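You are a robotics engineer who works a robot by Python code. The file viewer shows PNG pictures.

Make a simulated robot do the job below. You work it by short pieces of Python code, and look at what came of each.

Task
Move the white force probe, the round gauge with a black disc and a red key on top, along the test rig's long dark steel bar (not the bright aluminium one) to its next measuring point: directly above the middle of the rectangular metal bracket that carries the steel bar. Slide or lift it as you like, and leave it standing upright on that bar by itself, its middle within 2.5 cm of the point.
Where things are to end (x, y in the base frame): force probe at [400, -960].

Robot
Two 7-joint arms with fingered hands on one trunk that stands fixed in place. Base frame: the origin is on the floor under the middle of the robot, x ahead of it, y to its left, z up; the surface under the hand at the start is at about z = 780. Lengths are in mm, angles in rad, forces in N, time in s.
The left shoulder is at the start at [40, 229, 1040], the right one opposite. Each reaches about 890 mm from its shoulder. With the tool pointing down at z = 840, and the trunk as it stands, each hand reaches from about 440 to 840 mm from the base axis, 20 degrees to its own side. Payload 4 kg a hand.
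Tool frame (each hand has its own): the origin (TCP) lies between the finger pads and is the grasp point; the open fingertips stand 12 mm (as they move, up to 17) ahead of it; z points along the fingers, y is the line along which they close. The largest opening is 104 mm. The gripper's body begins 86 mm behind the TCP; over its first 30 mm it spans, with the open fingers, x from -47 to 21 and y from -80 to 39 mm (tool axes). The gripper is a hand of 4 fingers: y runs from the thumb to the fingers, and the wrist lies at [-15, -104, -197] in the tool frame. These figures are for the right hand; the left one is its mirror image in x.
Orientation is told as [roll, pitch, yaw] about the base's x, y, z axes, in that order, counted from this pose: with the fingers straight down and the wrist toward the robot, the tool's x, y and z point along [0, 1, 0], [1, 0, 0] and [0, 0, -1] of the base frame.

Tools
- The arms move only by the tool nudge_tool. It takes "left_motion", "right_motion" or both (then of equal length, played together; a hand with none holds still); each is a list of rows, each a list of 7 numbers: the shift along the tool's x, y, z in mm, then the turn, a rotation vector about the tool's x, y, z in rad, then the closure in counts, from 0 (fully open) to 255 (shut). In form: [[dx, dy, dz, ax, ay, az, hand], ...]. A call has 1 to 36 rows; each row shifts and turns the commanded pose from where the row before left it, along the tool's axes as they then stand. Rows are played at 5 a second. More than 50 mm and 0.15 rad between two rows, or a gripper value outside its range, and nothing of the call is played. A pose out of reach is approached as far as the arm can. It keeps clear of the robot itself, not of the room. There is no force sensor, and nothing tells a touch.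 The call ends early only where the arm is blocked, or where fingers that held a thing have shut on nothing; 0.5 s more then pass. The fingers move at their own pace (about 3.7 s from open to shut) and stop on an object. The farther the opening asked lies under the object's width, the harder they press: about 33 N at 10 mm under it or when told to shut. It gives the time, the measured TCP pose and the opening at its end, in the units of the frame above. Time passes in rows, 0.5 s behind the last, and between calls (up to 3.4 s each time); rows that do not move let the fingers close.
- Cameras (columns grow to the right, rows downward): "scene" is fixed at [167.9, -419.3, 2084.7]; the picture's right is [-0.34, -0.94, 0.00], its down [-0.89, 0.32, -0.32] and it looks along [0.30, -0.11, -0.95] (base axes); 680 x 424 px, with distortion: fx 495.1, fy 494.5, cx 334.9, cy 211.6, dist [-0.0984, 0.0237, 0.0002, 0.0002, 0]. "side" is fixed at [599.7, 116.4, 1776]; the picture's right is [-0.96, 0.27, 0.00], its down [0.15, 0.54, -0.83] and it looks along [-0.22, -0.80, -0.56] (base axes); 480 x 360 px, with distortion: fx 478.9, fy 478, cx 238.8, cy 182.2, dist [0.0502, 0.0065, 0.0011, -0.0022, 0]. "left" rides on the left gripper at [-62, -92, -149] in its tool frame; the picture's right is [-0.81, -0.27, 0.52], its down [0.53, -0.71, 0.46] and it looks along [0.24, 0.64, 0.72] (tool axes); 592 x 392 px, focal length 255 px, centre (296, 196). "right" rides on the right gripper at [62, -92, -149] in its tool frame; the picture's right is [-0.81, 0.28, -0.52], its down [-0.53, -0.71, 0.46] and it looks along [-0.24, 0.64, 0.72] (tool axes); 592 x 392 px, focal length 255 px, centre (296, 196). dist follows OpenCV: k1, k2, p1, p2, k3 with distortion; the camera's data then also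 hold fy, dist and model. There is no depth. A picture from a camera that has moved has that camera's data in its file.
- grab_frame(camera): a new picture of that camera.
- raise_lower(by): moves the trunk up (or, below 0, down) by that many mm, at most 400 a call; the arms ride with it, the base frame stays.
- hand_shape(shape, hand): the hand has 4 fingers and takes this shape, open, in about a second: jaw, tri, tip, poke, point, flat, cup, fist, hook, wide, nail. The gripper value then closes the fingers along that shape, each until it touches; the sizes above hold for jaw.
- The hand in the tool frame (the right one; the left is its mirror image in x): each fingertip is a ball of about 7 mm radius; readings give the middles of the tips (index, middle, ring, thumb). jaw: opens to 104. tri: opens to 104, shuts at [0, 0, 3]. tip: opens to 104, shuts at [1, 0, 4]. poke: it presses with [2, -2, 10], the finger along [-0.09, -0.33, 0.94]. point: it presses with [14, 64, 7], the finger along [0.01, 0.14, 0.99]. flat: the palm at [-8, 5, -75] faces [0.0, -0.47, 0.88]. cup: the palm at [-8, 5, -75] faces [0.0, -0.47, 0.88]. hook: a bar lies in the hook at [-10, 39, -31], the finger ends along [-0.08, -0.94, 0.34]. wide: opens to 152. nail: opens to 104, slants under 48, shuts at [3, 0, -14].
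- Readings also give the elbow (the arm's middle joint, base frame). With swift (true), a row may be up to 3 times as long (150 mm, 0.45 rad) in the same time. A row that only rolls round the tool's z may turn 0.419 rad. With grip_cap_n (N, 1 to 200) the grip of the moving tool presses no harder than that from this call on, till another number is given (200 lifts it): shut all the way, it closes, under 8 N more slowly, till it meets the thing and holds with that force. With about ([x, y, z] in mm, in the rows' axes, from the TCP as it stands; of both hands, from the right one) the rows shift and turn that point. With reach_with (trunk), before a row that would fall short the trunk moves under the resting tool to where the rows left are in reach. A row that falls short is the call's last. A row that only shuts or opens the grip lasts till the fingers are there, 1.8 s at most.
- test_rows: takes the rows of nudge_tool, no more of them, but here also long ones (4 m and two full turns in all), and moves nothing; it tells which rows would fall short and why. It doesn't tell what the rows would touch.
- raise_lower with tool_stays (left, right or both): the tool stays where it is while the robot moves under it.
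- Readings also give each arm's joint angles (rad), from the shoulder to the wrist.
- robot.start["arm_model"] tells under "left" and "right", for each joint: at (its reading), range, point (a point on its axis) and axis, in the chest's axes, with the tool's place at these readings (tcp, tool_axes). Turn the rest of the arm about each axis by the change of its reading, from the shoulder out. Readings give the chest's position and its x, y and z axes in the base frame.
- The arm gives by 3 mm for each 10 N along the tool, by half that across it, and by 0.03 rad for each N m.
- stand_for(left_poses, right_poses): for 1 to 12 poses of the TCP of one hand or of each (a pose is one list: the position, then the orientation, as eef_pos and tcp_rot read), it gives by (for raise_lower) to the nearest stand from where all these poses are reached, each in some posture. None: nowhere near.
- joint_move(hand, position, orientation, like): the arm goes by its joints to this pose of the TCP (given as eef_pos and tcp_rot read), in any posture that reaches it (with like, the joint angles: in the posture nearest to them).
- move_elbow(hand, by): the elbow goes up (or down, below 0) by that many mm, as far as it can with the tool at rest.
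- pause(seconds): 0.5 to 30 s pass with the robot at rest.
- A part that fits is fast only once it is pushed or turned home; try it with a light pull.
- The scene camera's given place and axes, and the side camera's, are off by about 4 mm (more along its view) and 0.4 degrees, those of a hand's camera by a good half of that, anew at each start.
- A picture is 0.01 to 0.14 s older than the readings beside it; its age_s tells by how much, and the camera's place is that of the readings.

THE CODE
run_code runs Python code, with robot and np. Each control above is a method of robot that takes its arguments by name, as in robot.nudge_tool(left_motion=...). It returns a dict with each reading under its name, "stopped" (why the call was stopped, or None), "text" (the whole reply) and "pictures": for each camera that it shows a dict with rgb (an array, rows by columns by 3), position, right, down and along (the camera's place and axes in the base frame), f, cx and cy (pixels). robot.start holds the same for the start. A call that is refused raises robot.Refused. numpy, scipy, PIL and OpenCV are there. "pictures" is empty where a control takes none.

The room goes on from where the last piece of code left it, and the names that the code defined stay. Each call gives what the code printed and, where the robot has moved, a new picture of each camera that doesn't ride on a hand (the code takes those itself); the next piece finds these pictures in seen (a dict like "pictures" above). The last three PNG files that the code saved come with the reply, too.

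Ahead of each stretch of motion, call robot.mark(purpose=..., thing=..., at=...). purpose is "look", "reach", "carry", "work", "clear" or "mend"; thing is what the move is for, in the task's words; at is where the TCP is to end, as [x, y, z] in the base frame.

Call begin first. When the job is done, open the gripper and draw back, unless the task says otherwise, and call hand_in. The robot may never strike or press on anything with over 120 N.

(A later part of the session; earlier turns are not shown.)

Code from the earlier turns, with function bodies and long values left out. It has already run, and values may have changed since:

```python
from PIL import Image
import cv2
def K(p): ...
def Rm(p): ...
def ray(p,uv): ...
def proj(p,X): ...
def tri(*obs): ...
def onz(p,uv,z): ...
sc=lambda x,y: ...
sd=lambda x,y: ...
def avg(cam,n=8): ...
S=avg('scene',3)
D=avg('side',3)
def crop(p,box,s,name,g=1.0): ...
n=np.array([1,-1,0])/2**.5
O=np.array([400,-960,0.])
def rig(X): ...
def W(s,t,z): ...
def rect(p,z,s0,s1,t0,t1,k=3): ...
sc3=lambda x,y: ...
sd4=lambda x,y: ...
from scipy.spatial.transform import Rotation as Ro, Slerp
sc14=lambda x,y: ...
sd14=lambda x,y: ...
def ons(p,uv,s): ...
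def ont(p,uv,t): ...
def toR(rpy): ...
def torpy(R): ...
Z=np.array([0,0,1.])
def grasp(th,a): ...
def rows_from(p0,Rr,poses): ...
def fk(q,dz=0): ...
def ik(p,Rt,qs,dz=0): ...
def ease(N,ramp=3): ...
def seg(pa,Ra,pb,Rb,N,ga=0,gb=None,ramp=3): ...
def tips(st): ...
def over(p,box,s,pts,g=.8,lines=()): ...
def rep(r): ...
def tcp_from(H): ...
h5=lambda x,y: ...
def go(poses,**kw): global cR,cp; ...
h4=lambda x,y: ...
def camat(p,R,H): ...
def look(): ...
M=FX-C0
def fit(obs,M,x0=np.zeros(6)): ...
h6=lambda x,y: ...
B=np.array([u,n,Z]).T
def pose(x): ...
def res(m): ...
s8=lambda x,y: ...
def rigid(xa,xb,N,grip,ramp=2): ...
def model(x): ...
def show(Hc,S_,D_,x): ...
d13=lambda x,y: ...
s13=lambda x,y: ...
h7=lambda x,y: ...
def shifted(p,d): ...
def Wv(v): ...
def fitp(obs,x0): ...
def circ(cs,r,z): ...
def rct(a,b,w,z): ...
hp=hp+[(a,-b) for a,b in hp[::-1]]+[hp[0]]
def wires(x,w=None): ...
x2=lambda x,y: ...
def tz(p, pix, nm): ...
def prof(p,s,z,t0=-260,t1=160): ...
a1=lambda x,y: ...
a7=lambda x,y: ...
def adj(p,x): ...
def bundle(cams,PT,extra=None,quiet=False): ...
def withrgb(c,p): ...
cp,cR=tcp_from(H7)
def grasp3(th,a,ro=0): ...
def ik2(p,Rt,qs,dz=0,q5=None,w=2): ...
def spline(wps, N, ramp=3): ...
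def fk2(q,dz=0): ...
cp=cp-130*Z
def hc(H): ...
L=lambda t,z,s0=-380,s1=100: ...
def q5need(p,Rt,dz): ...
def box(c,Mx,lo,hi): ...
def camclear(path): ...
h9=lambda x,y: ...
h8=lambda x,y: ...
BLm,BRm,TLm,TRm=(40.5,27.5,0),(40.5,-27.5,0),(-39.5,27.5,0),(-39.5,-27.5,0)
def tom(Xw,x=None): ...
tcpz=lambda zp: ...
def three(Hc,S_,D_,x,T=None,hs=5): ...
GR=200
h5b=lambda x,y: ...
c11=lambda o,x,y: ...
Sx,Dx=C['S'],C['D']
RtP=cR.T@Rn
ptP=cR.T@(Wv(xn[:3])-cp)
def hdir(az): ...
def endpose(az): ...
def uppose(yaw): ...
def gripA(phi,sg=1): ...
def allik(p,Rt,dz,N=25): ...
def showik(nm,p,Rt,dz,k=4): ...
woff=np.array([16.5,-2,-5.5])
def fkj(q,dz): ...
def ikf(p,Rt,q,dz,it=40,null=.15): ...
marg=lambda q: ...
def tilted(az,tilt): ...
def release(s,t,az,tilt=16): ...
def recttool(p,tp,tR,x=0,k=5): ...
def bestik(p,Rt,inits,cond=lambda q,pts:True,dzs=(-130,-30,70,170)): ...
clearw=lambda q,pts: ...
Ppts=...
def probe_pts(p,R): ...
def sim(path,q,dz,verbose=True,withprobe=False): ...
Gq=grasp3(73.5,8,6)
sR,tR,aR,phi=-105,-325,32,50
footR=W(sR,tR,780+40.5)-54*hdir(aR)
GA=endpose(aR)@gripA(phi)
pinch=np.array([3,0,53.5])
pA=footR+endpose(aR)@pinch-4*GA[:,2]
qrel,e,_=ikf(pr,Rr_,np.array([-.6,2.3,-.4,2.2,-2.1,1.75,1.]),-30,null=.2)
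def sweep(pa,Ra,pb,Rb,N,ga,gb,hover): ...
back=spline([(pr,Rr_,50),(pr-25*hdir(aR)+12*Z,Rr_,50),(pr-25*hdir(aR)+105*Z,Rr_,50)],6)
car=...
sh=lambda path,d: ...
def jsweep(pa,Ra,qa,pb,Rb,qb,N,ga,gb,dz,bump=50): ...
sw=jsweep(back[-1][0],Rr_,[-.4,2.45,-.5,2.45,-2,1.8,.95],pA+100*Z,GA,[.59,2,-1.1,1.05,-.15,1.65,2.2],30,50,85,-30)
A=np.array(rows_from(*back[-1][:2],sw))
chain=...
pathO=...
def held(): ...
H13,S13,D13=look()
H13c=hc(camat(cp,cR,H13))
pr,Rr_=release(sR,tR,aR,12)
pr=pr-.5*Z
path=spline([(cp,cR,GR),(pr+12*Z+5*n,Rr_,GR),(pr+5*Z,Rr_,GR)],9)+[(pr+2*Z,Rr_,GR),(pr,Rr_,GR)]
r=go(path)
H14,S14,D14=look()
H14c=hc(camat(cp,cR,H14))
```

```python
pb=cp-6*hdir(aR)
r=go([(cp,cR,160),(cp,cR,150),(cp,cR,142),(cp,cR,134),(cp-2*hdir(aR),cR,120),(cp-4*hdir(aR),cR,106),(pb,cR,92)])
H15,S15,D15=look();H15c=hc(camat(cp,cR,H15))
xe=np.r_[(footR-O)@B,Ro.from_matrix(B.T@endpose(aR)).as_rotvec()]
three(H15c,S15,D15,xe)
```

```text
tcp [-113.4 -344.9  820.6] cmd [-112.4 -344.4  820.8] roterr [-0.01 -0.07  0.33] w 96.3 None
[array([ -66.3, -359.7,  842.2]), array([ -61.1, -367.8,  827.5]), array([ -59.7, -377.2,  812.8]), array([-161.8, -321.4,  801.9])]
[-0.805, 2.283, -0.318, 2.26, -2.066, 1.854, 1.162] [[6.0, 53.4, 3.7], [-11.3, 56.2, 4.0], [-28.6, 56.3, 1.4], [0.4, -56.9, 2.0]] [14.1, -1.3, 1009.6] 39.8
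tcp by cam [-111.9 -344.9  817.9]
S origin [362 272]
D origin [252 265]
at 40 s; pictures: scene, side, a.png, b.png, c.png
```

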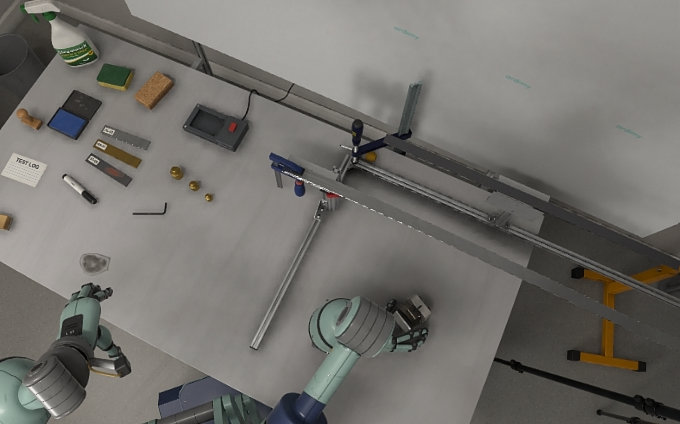

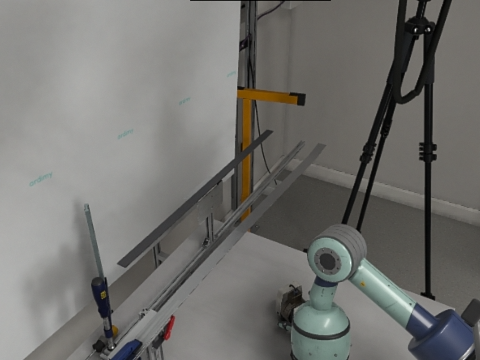

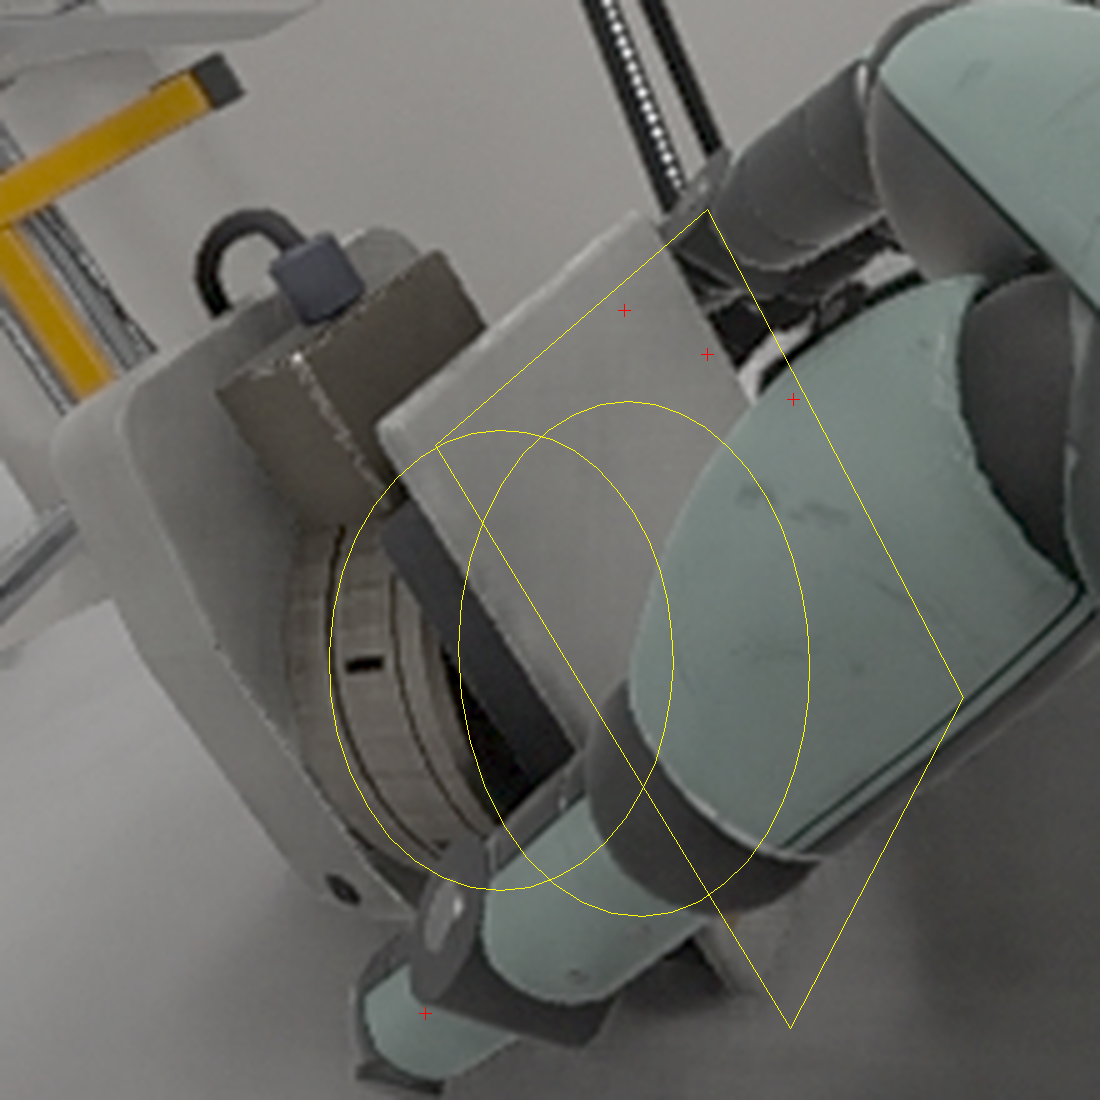

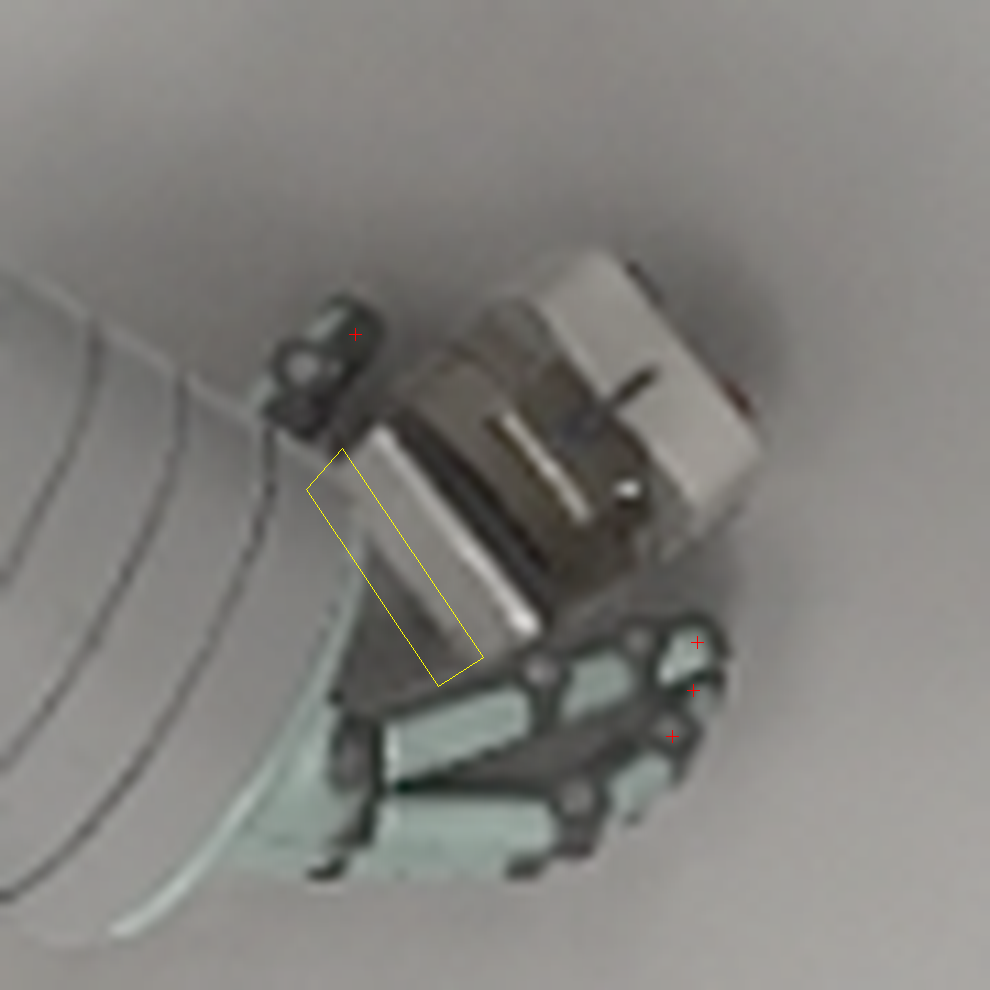

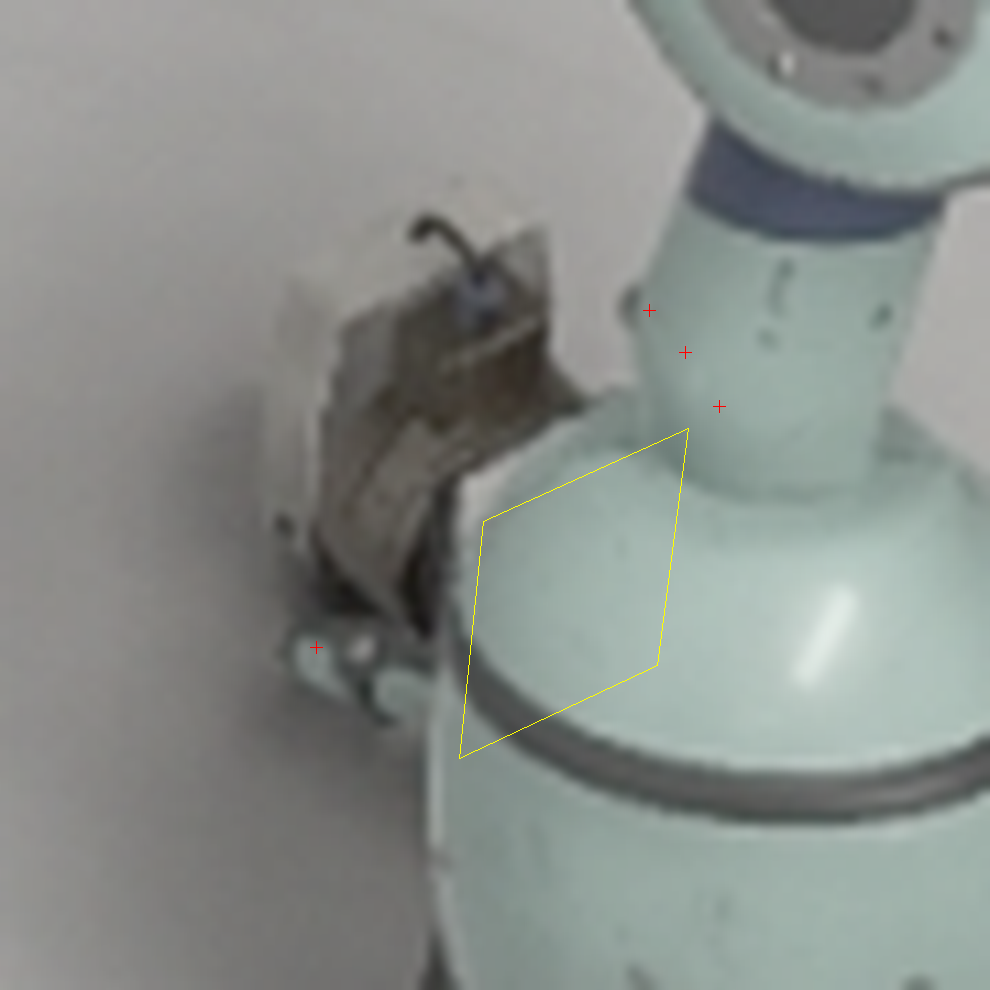

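```python
hole=(20.7,34.6,58.6);cab=(-53,0,59)
so,do=(362,272),(252,265)
xe=fitp([(TLm,H15c,h5b(392,430),1),(TRm,H15c,h5b(642,214),1),(BLm,H15c,h5b(752,995),.5),((-46.5,15.5,25),H15c,h5b(297,355),.5),((-46.5,-14.5,25),H15c,h5b(440,250),.5),(hole,H15c,h5b(343,888),.5),
(TLm,Sx,c11(so,374,440),1),(TRm,Sx,c11(so,524,638),1),(cab,Sx,c11(so,652,375),1),(cab,Dx,c11(do,415,238),1),(hole,Dx,c11(do,286,525),1)],xe)
Re=Ro.from_rotvec(xe[3:]).as_matrix()
X_=xe[:3]+Ppts@Re.T;print('lowest',X_[:5,2].min(),X_[5:85,2].min(),X_[85:,2].min())
print('plate in tool',(Wv(X_[:4])-cp)@cR)
three(H15c,S15,D15,xe)
```

```text
foot [-128.67 -365.19  822.98] 
axes (cols)
 [[-0.01 -0.88  0.48]
 [-0.02  0.48  0.88]
 [-1.   -0.   -0.02]] 
res [ 0.02 -0.15  0.68 -1.15  0.27 -0.04  0.18  1.34  0.36  0.93 -0.68  0.31 -0.36 -0.47 -0.   -0.27  0.91 -0.7  -0.37 -0.64 -0.56 -0.7 ]
lowest 782.3685925076367 780.91255699864 782.4515880975047
plate in tool [[ 22.32  33.42 -35.85]
 [-49.95   7.64 -13.23]
 [-31.97 -44.31 -14.99]
 [ 40.3  -18.52 -37.61]]
S origin [364 270]
D origin [250 263]
at 40 s; pictures: a.png, b.png, c.png
```

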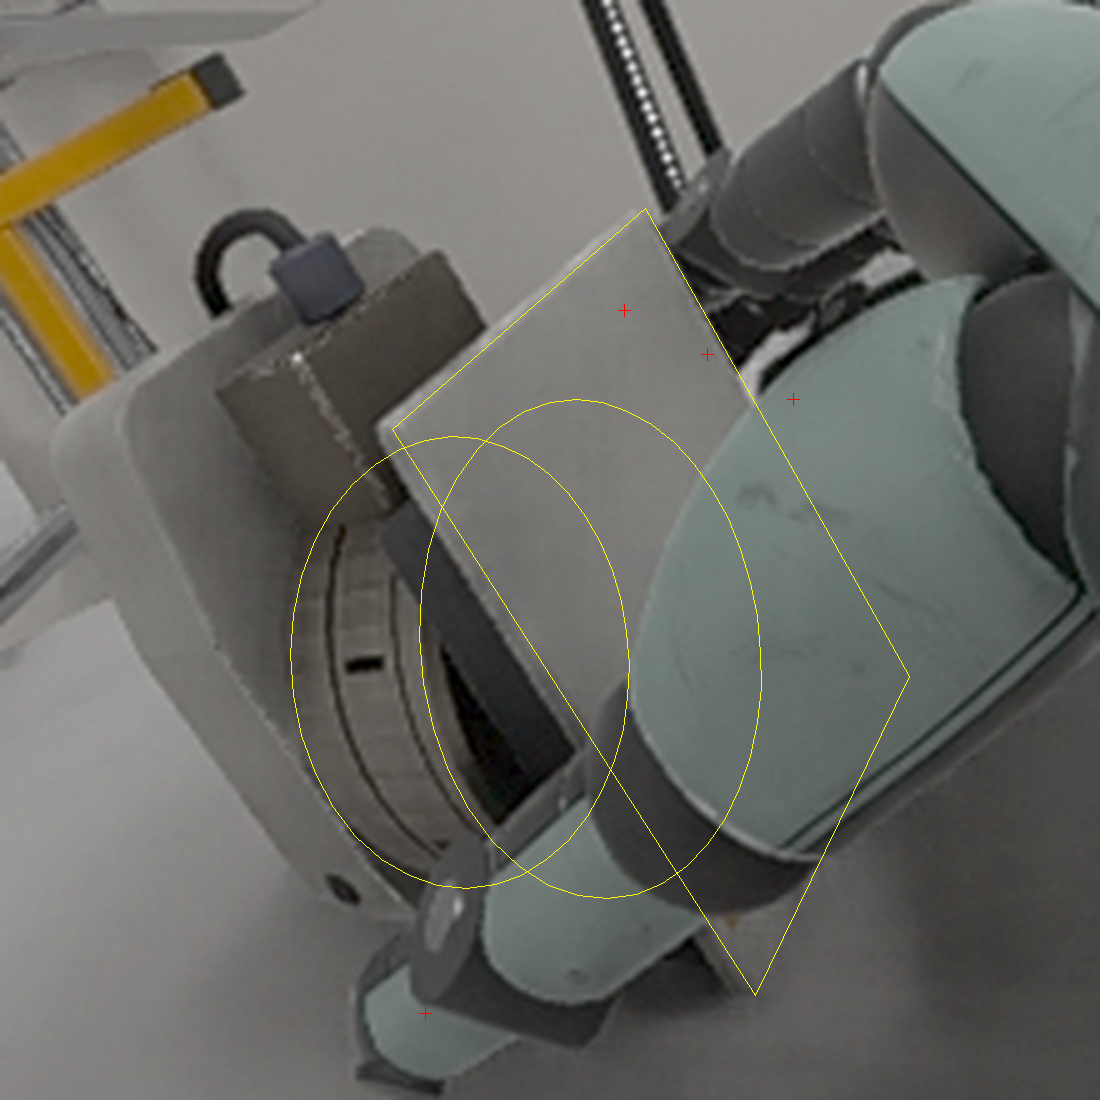

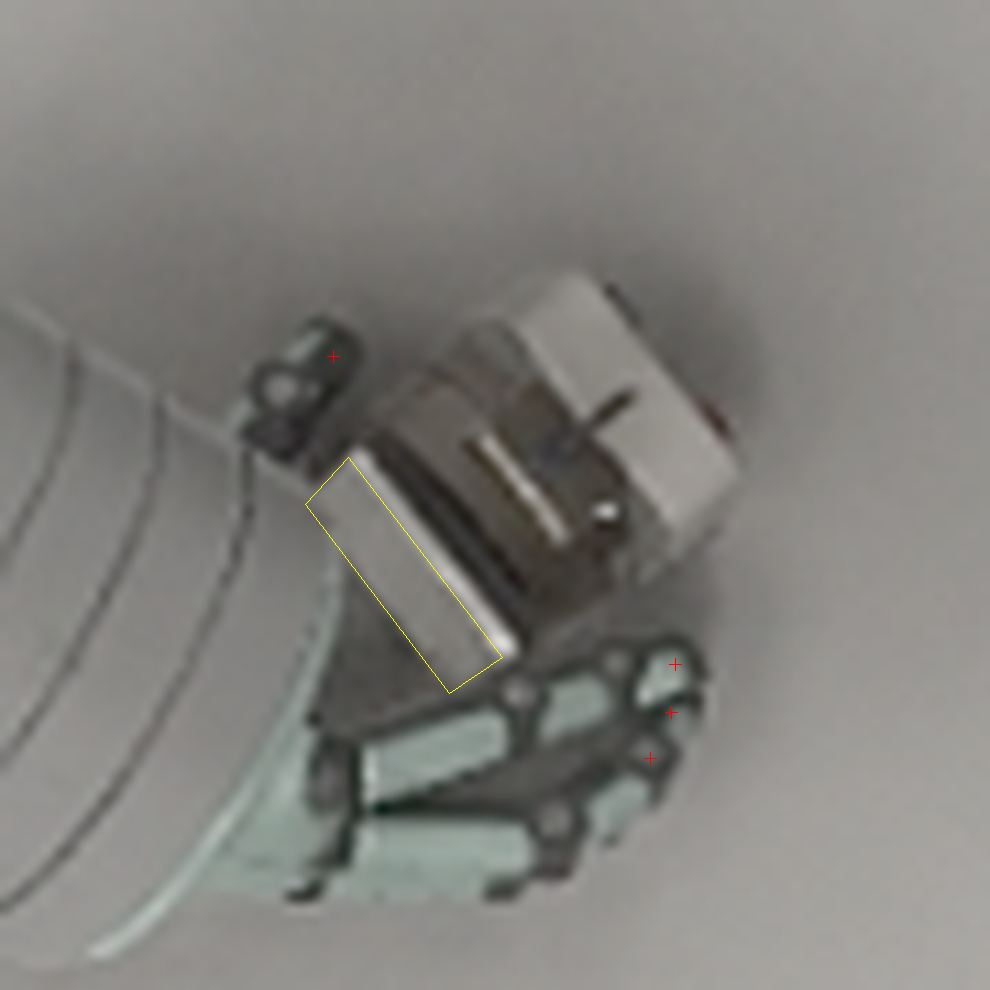

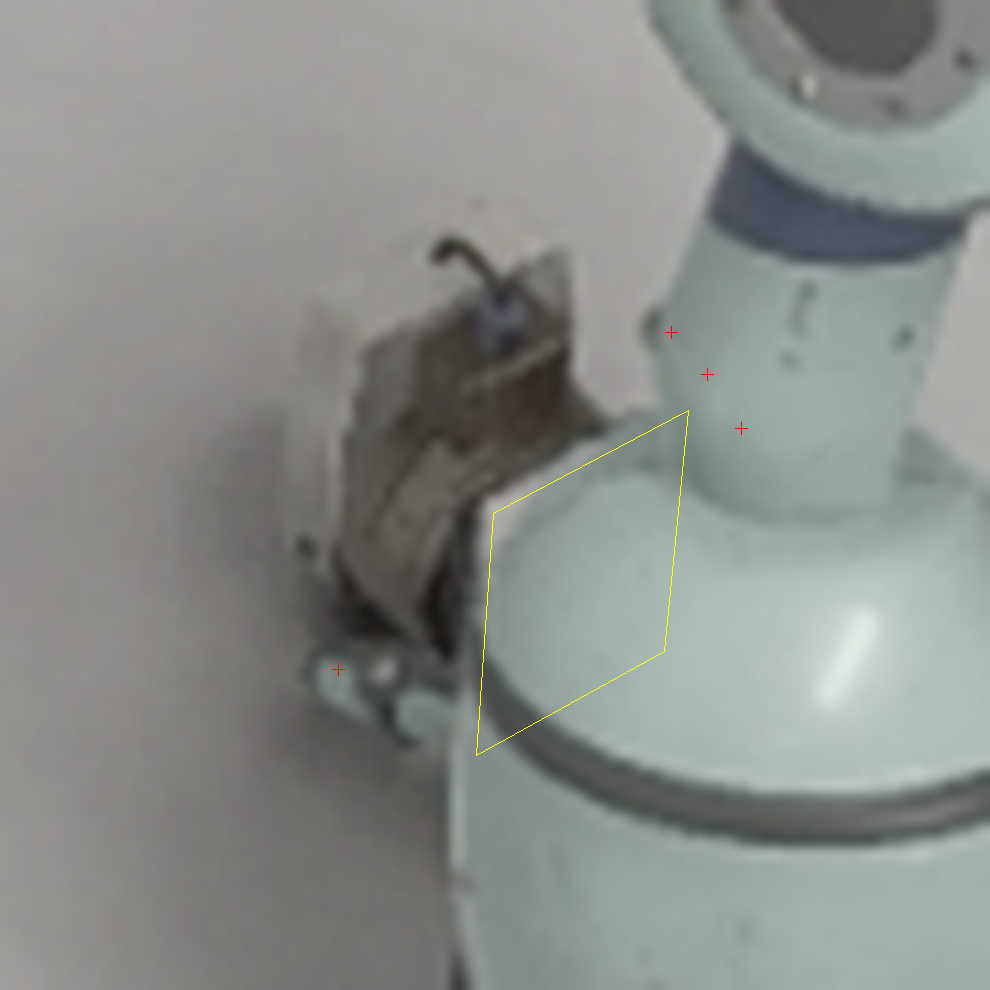

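```python
def dens(Lp,k=8): return np.vstack([np.linspace(a,b,k,endpoint=False) for a,b in zip(Lp[:-1],Lp[1:])])
headpts=np.vstack([dens(np.c_[hp,np.full(len(hp),z)]) for z in (50,56,62,68.5)])
keys=np.vstack([circ(-39,5.5,74)+[0,t,0] for t in (-16,16)])
surf=np.vstack([dens(rct(-39.5,40.5,27.5,z),16) for z in (0,4)]+[circ(8,33,z) for z in (20,30,40,48)]+[headpts,keys]+[dens(rct(-46.5,-20,15,z)) for z in (25,48)]+[[[-66,0,48],[-60,0,38],[-60,0,58]]])
def handballs(w):
    y=w/2+7;d=y-57
    ch={'thumb':[(0,-y,3,7),(0,-50-.62*d,-20,9),(0,-38-.0*d,-47,11),(0,-32,-70,16)],'index':[(6,y,4,7),(8,45+.35*d,-28,9),(10,31,-68,11)],'middle':[(-11,y,4,7),(-12,61+.6*d,-38,9),(-13,33,-70,11)],'ring':[(-28,y,1,7),(-32,59+.6*d,-36,9),(-36,31,-70,11)]}
    for x in (7,-13,-33): ch['palm%d'%x]=[(x,22,-80,14),(x,-50,-122,16)]
    return {k:np.vstack([dens(np.array(v,float),6),v[-1]]) for k,v in ch.items()}
def clear(p,R,w,x,pts=surf):
    X=(Wv(x[:3]+pts@Ro.from_rotvec(x[3:]).as_matrix().T)-p)@R
    return {k:round(float((np.linalg.norm(v[:,None,:3]-X[None],axis=2)-v[:,3:]).min()),1) for k,v in handballs(w).items()}
wid=lambda g_:152*(1-g_/255)-3
xe[2]-=1.5
h_=B@Re[:,2];h_[2]=0;h_/=np.linalg.norm(h_)
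GA=B@Re@gripA(phi);pA=Wv(xe[:3]+Re@pinch)-4*GA[:,2];print(rig(pA),rig(pA+GA@[-15,-104,-197]))
back=spline([(cp,cR,92),(cp-22*h_+6*Z,cR,62),(cp-24*h_+50*Z,cR,45),(cp-22*h_+108*Z,cR,45)],7,ramp=1.5)
sw=jsweep(back[-1][0],cR,[-.4,2.45,-.5,2.45,-2,1.8,.95],pA+100*Z,GA,[.7,2,-1.2,1.0,-.2,1.7,2.2],29,45,80,-30,bump=55)
path=back+sw
print([min(clear(p,R,wid(g_),xe).values()) for p,R,g_ in [(cp,cR,92)]+path])
q=sim(path[::3]+[(pA,GA,0)],r['right_joint angles'],-30)
A=np.array(rows_from(cp,cR,path));print(np.linalg.norm(A[:,3:6],axis=1).max(),len(A))
print(robot.test_rows(right_motion=A.tolist())['text'])
print(clear(pA,GA,100,xe),clear(pA,GA,68,xe),clear(pA,GA,68,xe,keys))
```

```text
[-102.  -315.9  820.3] [  56.1 -240.8  958.9]
[2.6, 9.3, 16.3, 19.9, 21.2, 26.9, 40.6, 48.2, 48.9, 52.1, 50.0, 46.8, 51.4, 61.0, 71.4, 73.3, 71.2, 68.6, 66.2, 64.1, 61.4, 58.0, 53.3, 47.7, 42.6, 37.1, 30.7, 26.9, 27.9, 25.9, 20.8, 23.0, 23.1, 27.3, 32.8, 36.1, 37.7]
0 [-118. -355.  822.] [-0.81  2.3  -0.32  2.3  -2.03  1.87  1.19] 0.0 elb [-205. -459. 1143.] wr [-301. -484.  835.] 805 797 
1 [-124. -366.  877.] [-0.59  2.4  -0.41  2.42 -1.99  1.85  1.13] 0.0 elb [-205. -488. 1198.] wr [-306. -494.  890.] 863 851 
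2 [-123. -364.  929.] [-0.39  2.5  -0.5   2.47 -1.97  1.81  0.99] 0.0 elb [-198. -530. 1248.] wr [-305. -492.  942.] 910 903 
3 [ -96. -364.  938.] [-0.32  2.46 -0.53  2.37 -1.86  1.81  1.07] 0.0 elb [-176. -536. 1247.] wr [-297. -459.  952.] 917 911 
4 [ -55. -373.  948.] [-0.19  2.41 -0.6   2.2  -1.66  1.8   1.19] 0.0 elb [-142. -550. 1246.] wr [-274. -405.  979.] 940 930 
5 [ -29. -388.  951.] [-0.09  2.38 -0.66  2.02 -1.45  1.79  1.3 ] 0.0 elb [-116. -564. 1243.] wr [-241. -358. 1014.] 973 954 
6 [ -19. -402.  949.] [ 0.    2.35 -0.71  1.84 -1.22  1.78  1.41] 0.0 elb [ -96. -573. 1238.] wr [-200. -319. 1050.] 1011 979 
7 [ -24. -408.  946.] [ 0.06  2.32 -0.76  1.65 -0.99  1.79  1.52] 0.0 elb [ -80. -578. 1230.] wr [-152. -288. 1084.] 1049 1003 
8 [ -41. -402.  942.] [ 0.11  2.27 -0.8   1.46 -0.75  1.8   1.65] 0.0 elb [ -66. -577. 1216.] wr [-101. -266. 1108.] 1081 1021 
9 [ -63. -386.  937.] [ 0.14  2.2  -0.84  1.28 -0.51  1.81  1.78] 0.0 elb [ -52. -572. 1196.] wr [ -50. -251. 1115.] 1080 1027 
10 [ -85. -358.  930.] [ 0.19  2.11 -0.9   1.11 -0.28  1.79  1.93] 0.0 elb [ -37. -564. 1168.] wr [   0. -243. 1102.] 1058 1018 
11 [-100. -326.  922.] [ 0.26  2.01 -0.97  0.97 -0.07  1.76  2.05] 0.0 elb [ -24. -555. 1133.] wr [  45. -241. 1070.] 1021 994 
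12 [-102. -316.  820.] [ 0.33  1.84 -1.14  0.94 -0.03  1.63  1.95] 0.0 elb [ -16. -539. 1075.] wr [  56. -241.  959.] 910 886 
0.1425027111666815 36
every row is in reach
right fingertips at the last pose, as now bent (base frame): [[297.0, -641.0, 919.0], [304.0, -653.0, 908.0], [308.0, -667.0, 899.0], [193.0, -678.0, 918.0]]
{'thumb': 4.0, 'index': 2.2, 'middle': 16.0, 'ring': 17.8, 'palm7': 21.7, 'palm-13': 30.5, 'palm-33': 44.8} {'thumb': -2.9, 'index': -2.1, 'middle': 0.0, 'ring': 4.5, 'palm7': 21.7, 'palm-13': 30.5, 'palm-33': 44.8} {'thumb': 9.4, 'index': 5.3, 'middle': 23.9, 'ring': 39.3, 'palm7': 21.7, 'palm-13': 30.5, 'palm-33': 44.8}
at 40 s; pictures: scene, side
```

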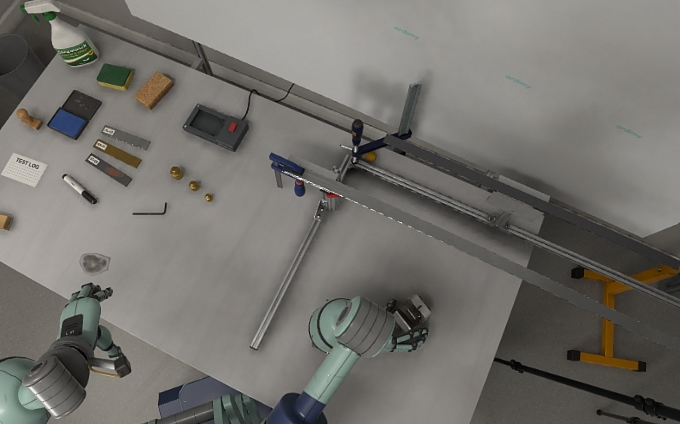

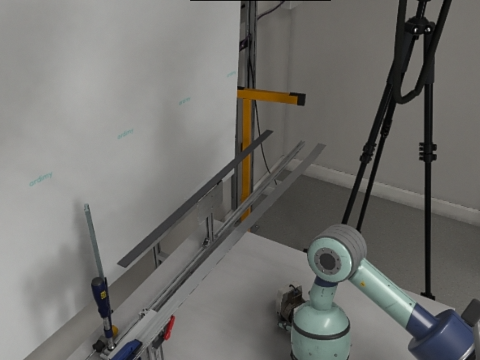

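```python
robot.mark(purpose='mend',thing='force probe',at=pA.round().tolist())
r=go(path);print(rig(r['right_elbow']))
H16,S16,D16=look();H16c=hc(H16)
wire2=[np.c_[hp,np.full(len(hp),68.5)],rct(-39.5,40.5,27.5,0)]
three(H16c,S16,D16,xe)
Mf=M@B;Mf=np.array([[-38.9,-15.85,73.6],[-38.9,15.85,73.6],[-4,13.6,69.7],[23,13.6,69.3],[23,-13.6,69.3],[-4,-13.6,69.7]])
fw=lambda x,Mq:Wv(x[:3]+Mq@Ro.from_rotvec(x[3:]).as_matrix().T)
Image.fromarray(over(H16c,(160,190,320,350),7,fw(xe,Mf),g=.7)).save('a.png')
```

```text
tcp [-102.8 -316.9  918.1] cmd [-102.  -315.9  920.3] roterr [-0.16  0.41  0.29] w 98.4 None
[array([-157.1, -293.8,  919. ]), array([-151.9, -283.2,  907.8]), array([-145.6, -270.4,  899.7]), array([ -50.8, -345.8,  917.9])]
[0.33, 1.958, -0.995, 0.939, -0.045, 1.738, 2.087] [[4.9, 58.8, 2.2], [-11.3, 59.3, 2.8], [-27.4, 59.9, -0.5], [0.1, -59.5, 1.3]] [14.0, -1.4, 1010.1] 47.9
[ -16.9 -553.5 1117.7]
tcp by cam [-102.5 -317.5  916.2]
S origin [364 270]
D origin [250 263]
at 50 s; pictures: scene, side, b.png, c.png, a.png
```

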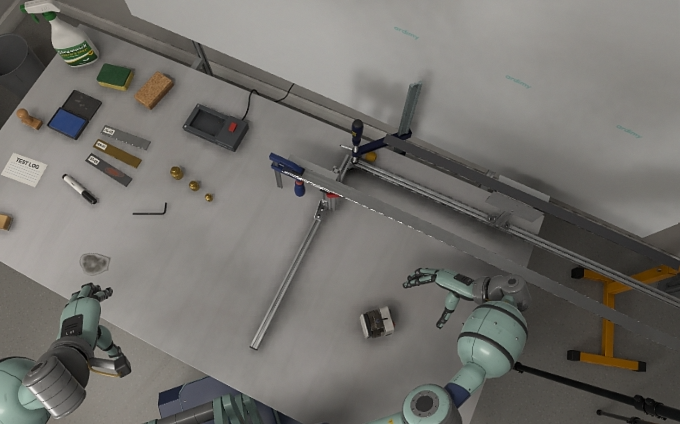

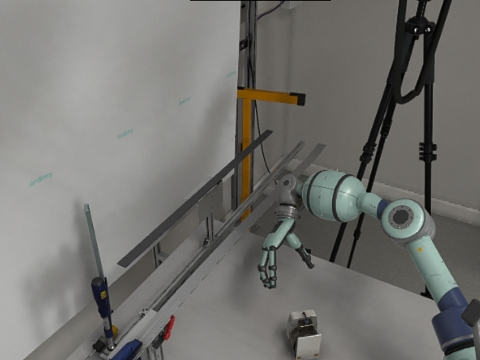

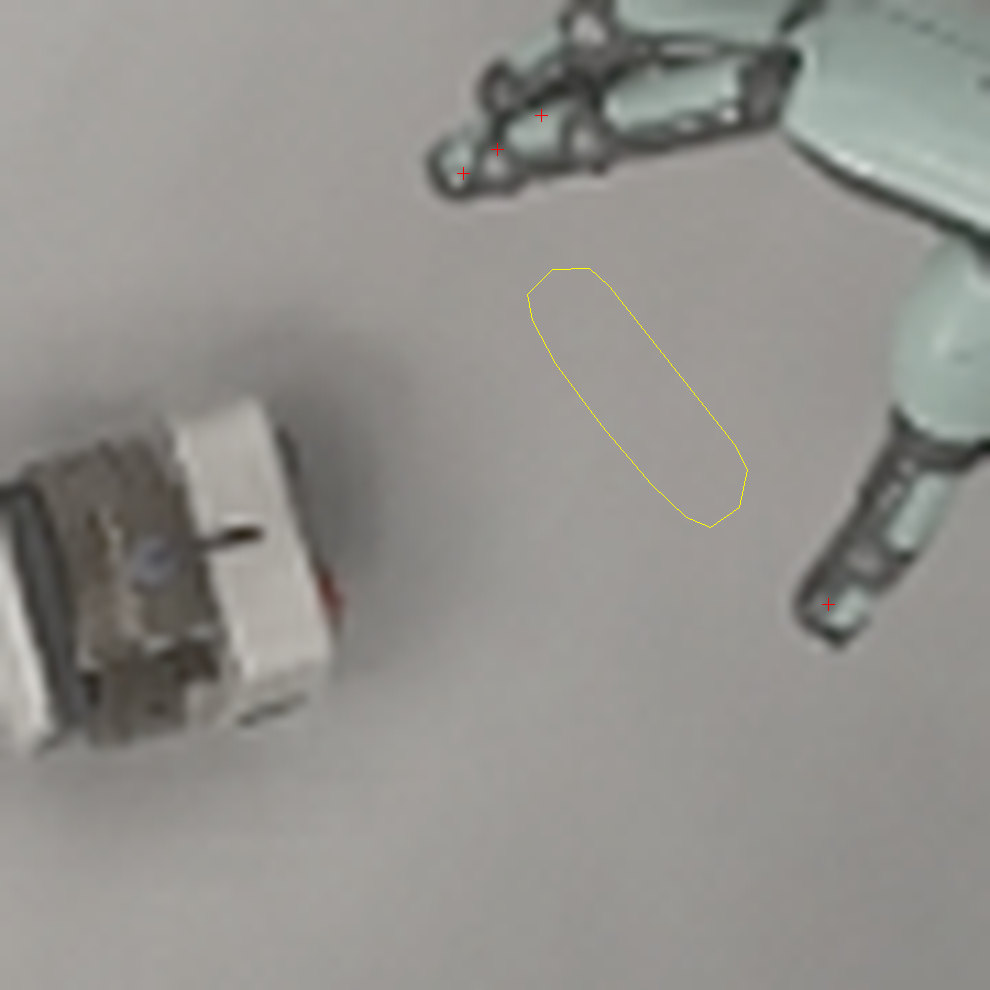

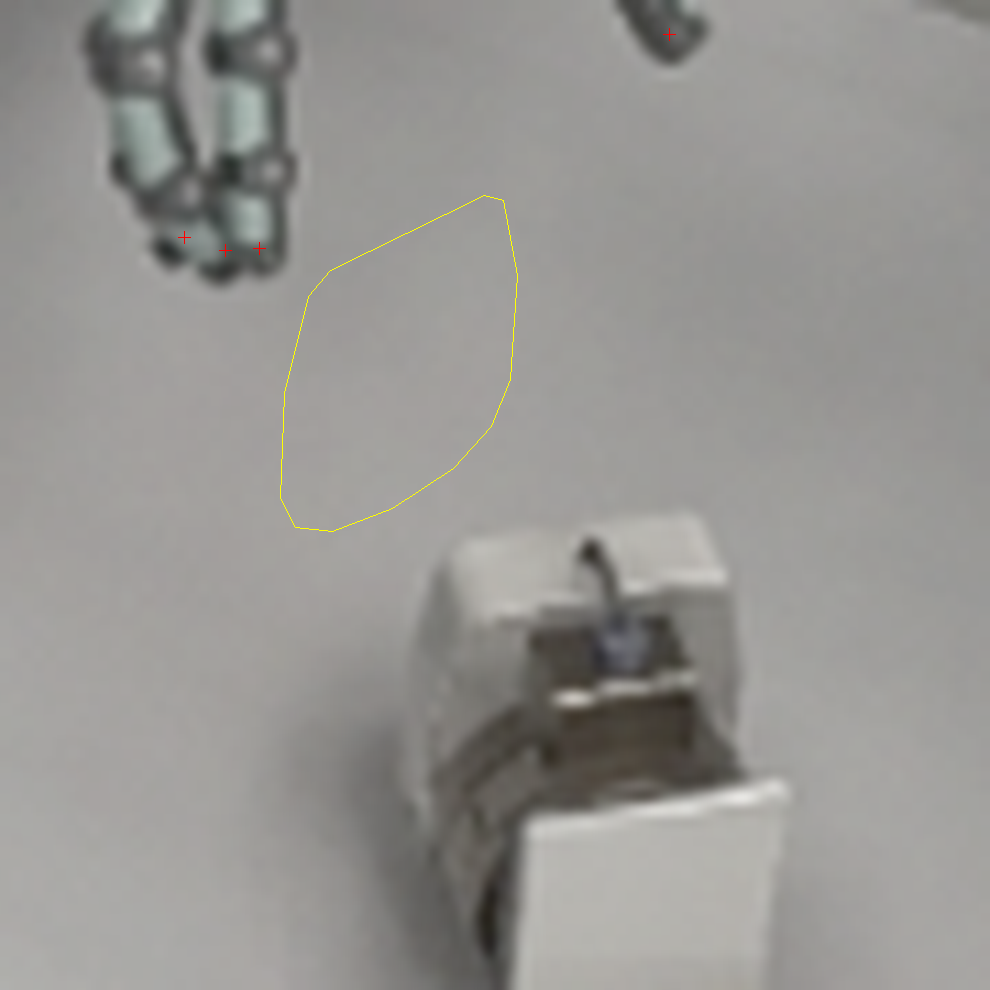

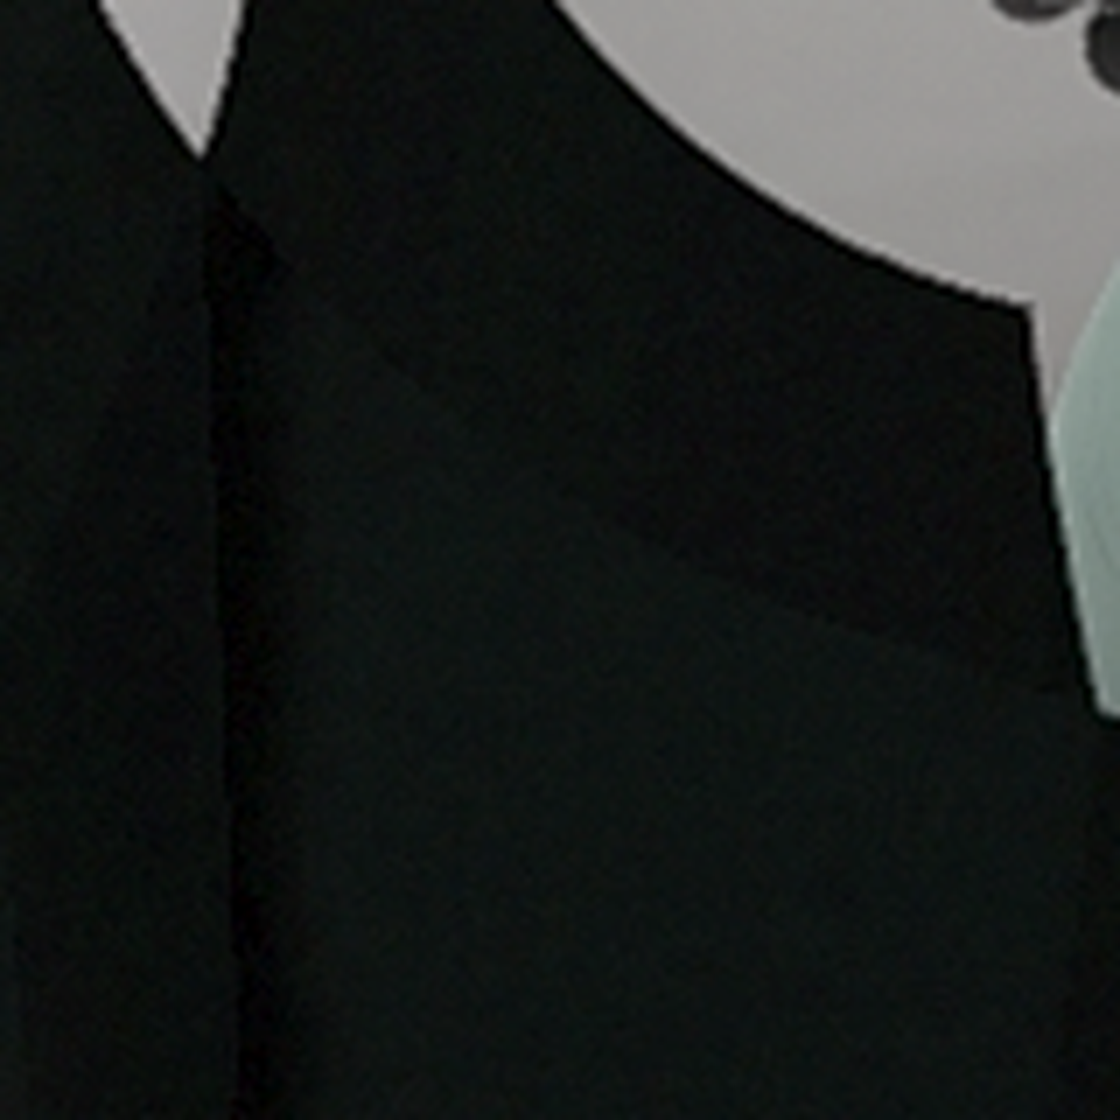

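```python
H17,S17,D17=look()
S17c,D17c=withrgb(Sx,S17),withrgb(Dx,D17)
Image.fromarray(np.hstack([over(withrgb(Sx,p),(345,290,415,360),9,[],g=.7) for p in (S16,seen['scene'],S17)])).save('a.png')
Image.fromarray(np.hstack([over(withrgb(Dx,p),(270,290,340,360),9,[],g=.7) for p in (D16,seen['side'],D17)])).save('b.png')
Image.fromarray(over(H17,(0,0,592,392),2,[],g=.6)).save('c.png')
print(robot.grab_frame(camera='scene')['text'])
```

```text
tcp by cam [-102.4 -317.6  916.2]
taken
at 55 s; pictures: a.png, b.png, c.png
```

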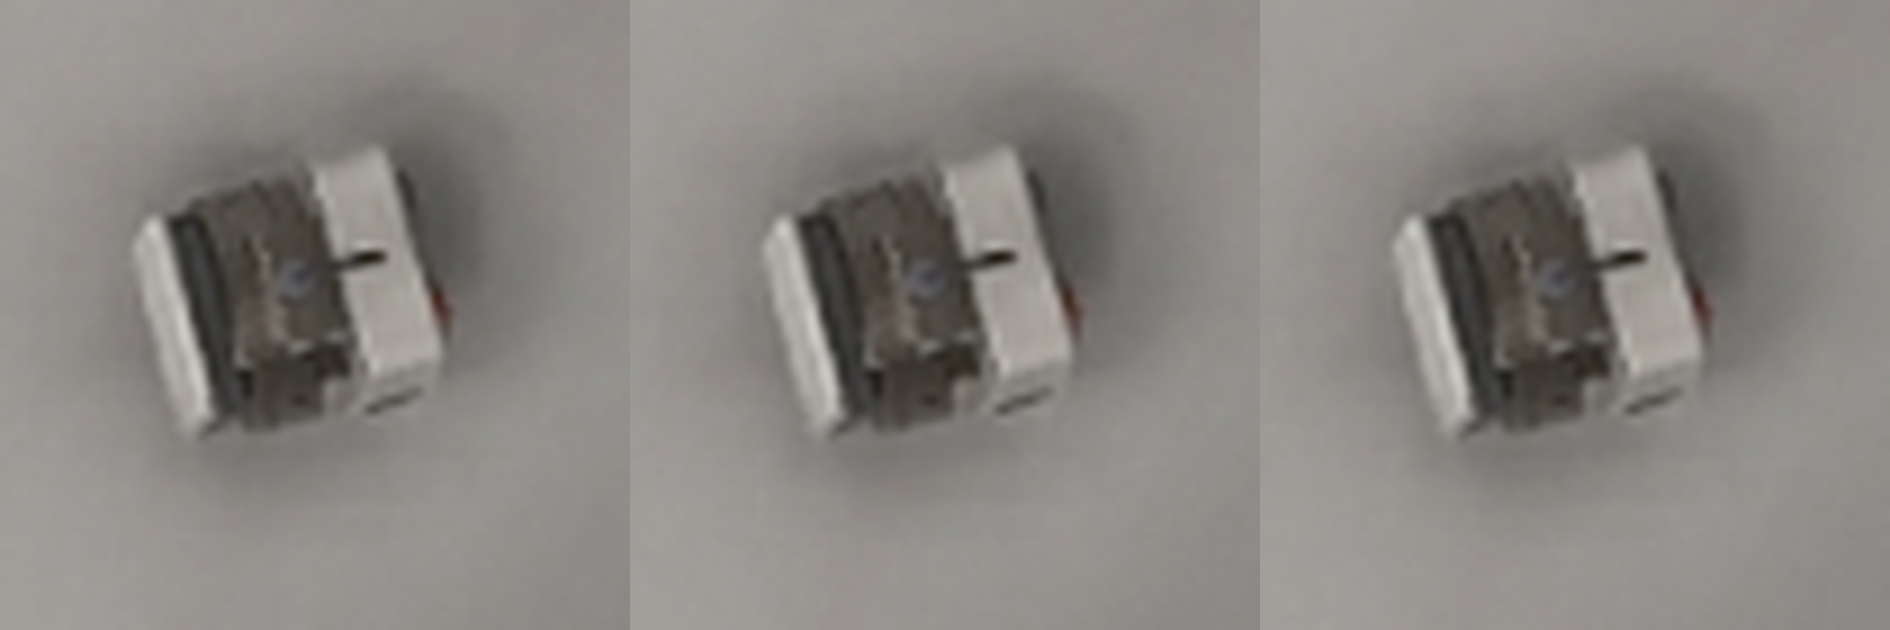

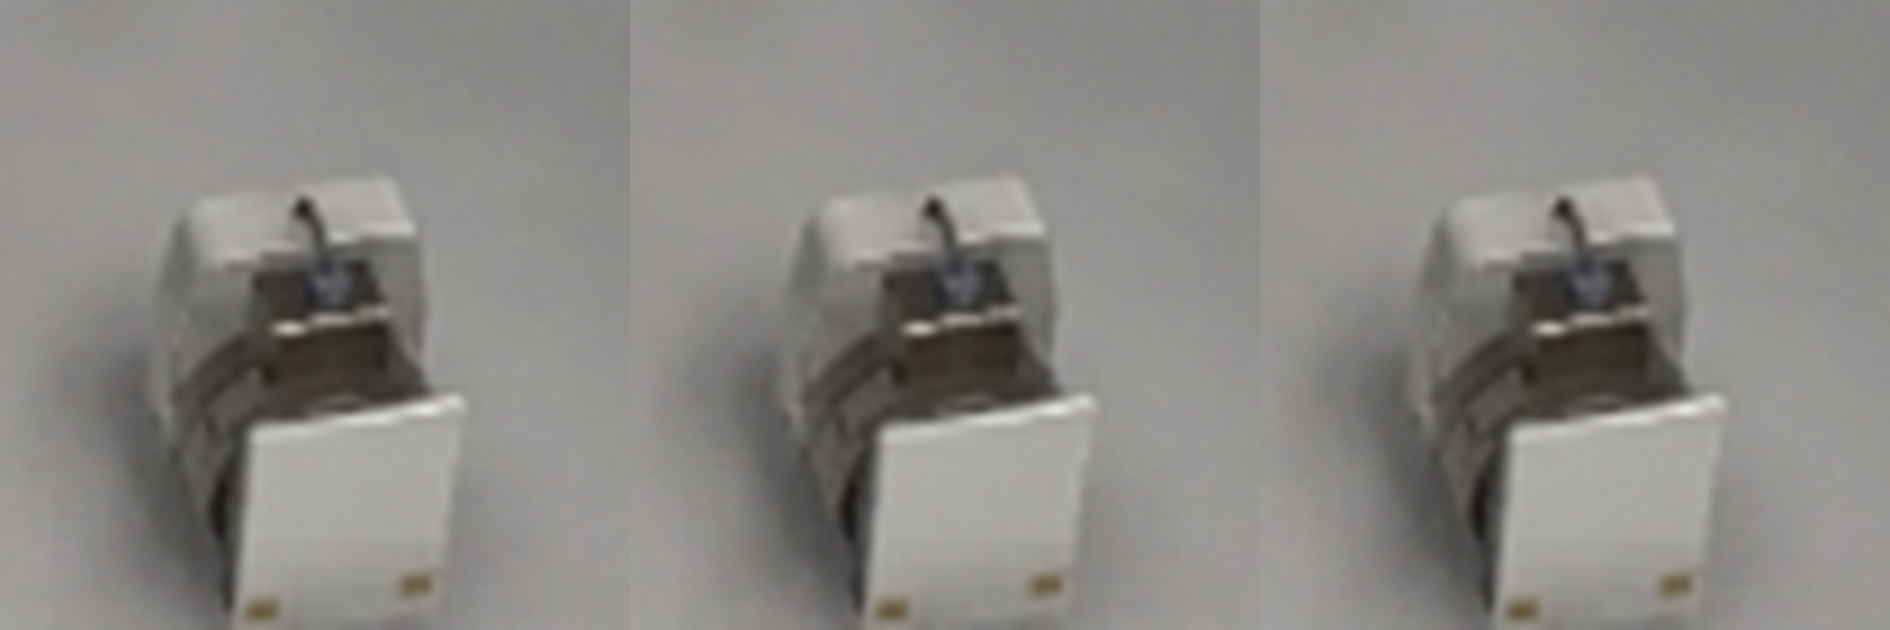

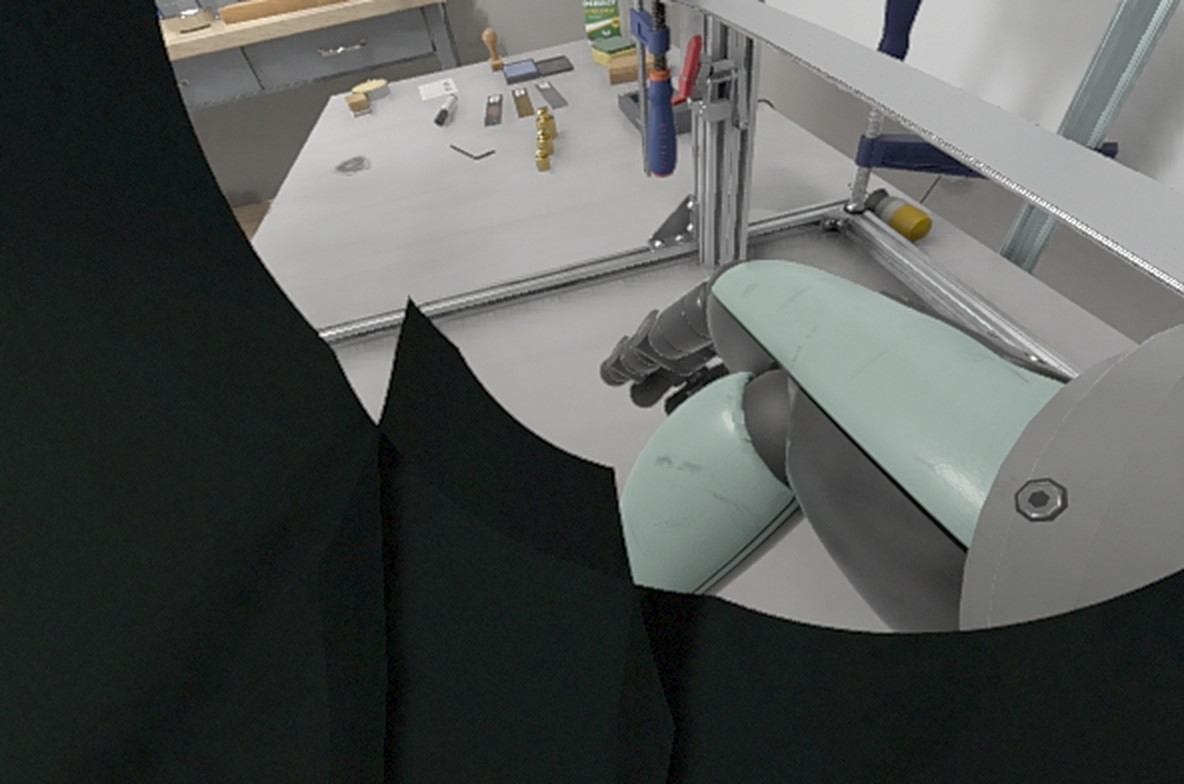

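```python
def dif(a,b):
    a=cv2.GaussianBlur(a['rgb'].astype(np.float32),(3,3),0);b=cv2.GaussianBlur(b['rgb'].astype(np.float32),(3,3),0)
    b*=np.median(a/(b+1e-3),axis=(0,1));return np.clip(128+4*(a-b),0,255).astype(np.uint8)
Image.fromarray(np.vstack([np.hstack([dif(S16,S17),dif(S17,S)]),np.hstack([dif(S15,S),dif(S16,S)])])).save('a.png')
Image.fromarray(np.hstack([dif(D16,D17),dif(D17,D),dif(D15,D)])).save('b.png')
s9=lambda x,y:(345+(x+.5)/9-.5,290+(y+.5)/9-.5)
d9=lambda x,y:(270+(x+.5)/9-.5,290+(y+.5)/9-.5)
x_=np.r_[-190,-410,821,Ro.from_matrix(B.T@endpose(52)).as_rotvec()]
xe2=fitp([(TLm,Dx,d9(251,436),1),(TRm,Dx,d9(466,407),1),((28.2,21.3,0),Dx,d9(262,610),1),((28.2,-21.3,0),Dx,d9(416,585),1),(cab,Dx,d9(299,215),.5),((-46.5,15.5,25),Dx,d9(272,332),.7),((-46.5,-14.5,25),Dx,d9(390,313),.7),
(TLm,Sx,s9(152,217),1),(TRm,Sx,s9(203,420),1),(cab,Sx,s9(376,257),.7),((-39,-15.85,71.5),Sx,s9(441,308),1),((-39,15.85,71.5),Sx,s9(407,191),1),((-55,0,37),Sx,s9(293,280),.4),((-55,0,37),Dx,d9(330,278),.4)],x_)
Re=Ro.from_rotvec(xe2[3:]).as_matrix();print('az',np.degrees(np.arctan2(Re[0,2],Re[1,2])))
wire3=[rct(-39.5,40.5,27.5,0),np.c_[hp,np.full(len(hp),68.5)],np.c_[hp,np.full(len(hp),50)]]
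Image.fromarray(np.hstack([over(S17c,(345,290,415,360),12,[],g=.7,lines=wires(xe2,wire3)),over(D17c,(270,290,340,360),12,[],g=.7,lines=wires(xe2,wire3))])).save('c.png')
def camfore(q,dz):
    a,Rq,pts,J=fkj(np.array(q,float),dz);c=a-woff+Rq@[62,-92,-149];ax=J[3:,4]/300;d=c-pts[5];al=-(d@ax);return round(al),round(np.linalg.norm(d+al*ax))
print(camfore(r['right_joint angles'],-30))
```

```text
foot [-210.1  -414.61  824.56] 
axes (cols)
 [[-0.03 -0.64  0.77]
 [-0.01  0.77  0.64]
 [-1.    0.01 -0.03]] 
res [ 0.57  0.18 -0.08  0.08 -0.16 -0.09  0.19  0.08 -0.08 -0.45  0.29  0.14 -0.14  0.4  -0.7   0.   -0.37 -0.41  0.94 -0.11  0.07 -0.17  0.23  0.21  0.77 -0.19
 -0.32 -0.51]
az 50.236338629220455
(83, 39)
at 55 s; pictures: a.png, b.png, c.png
```

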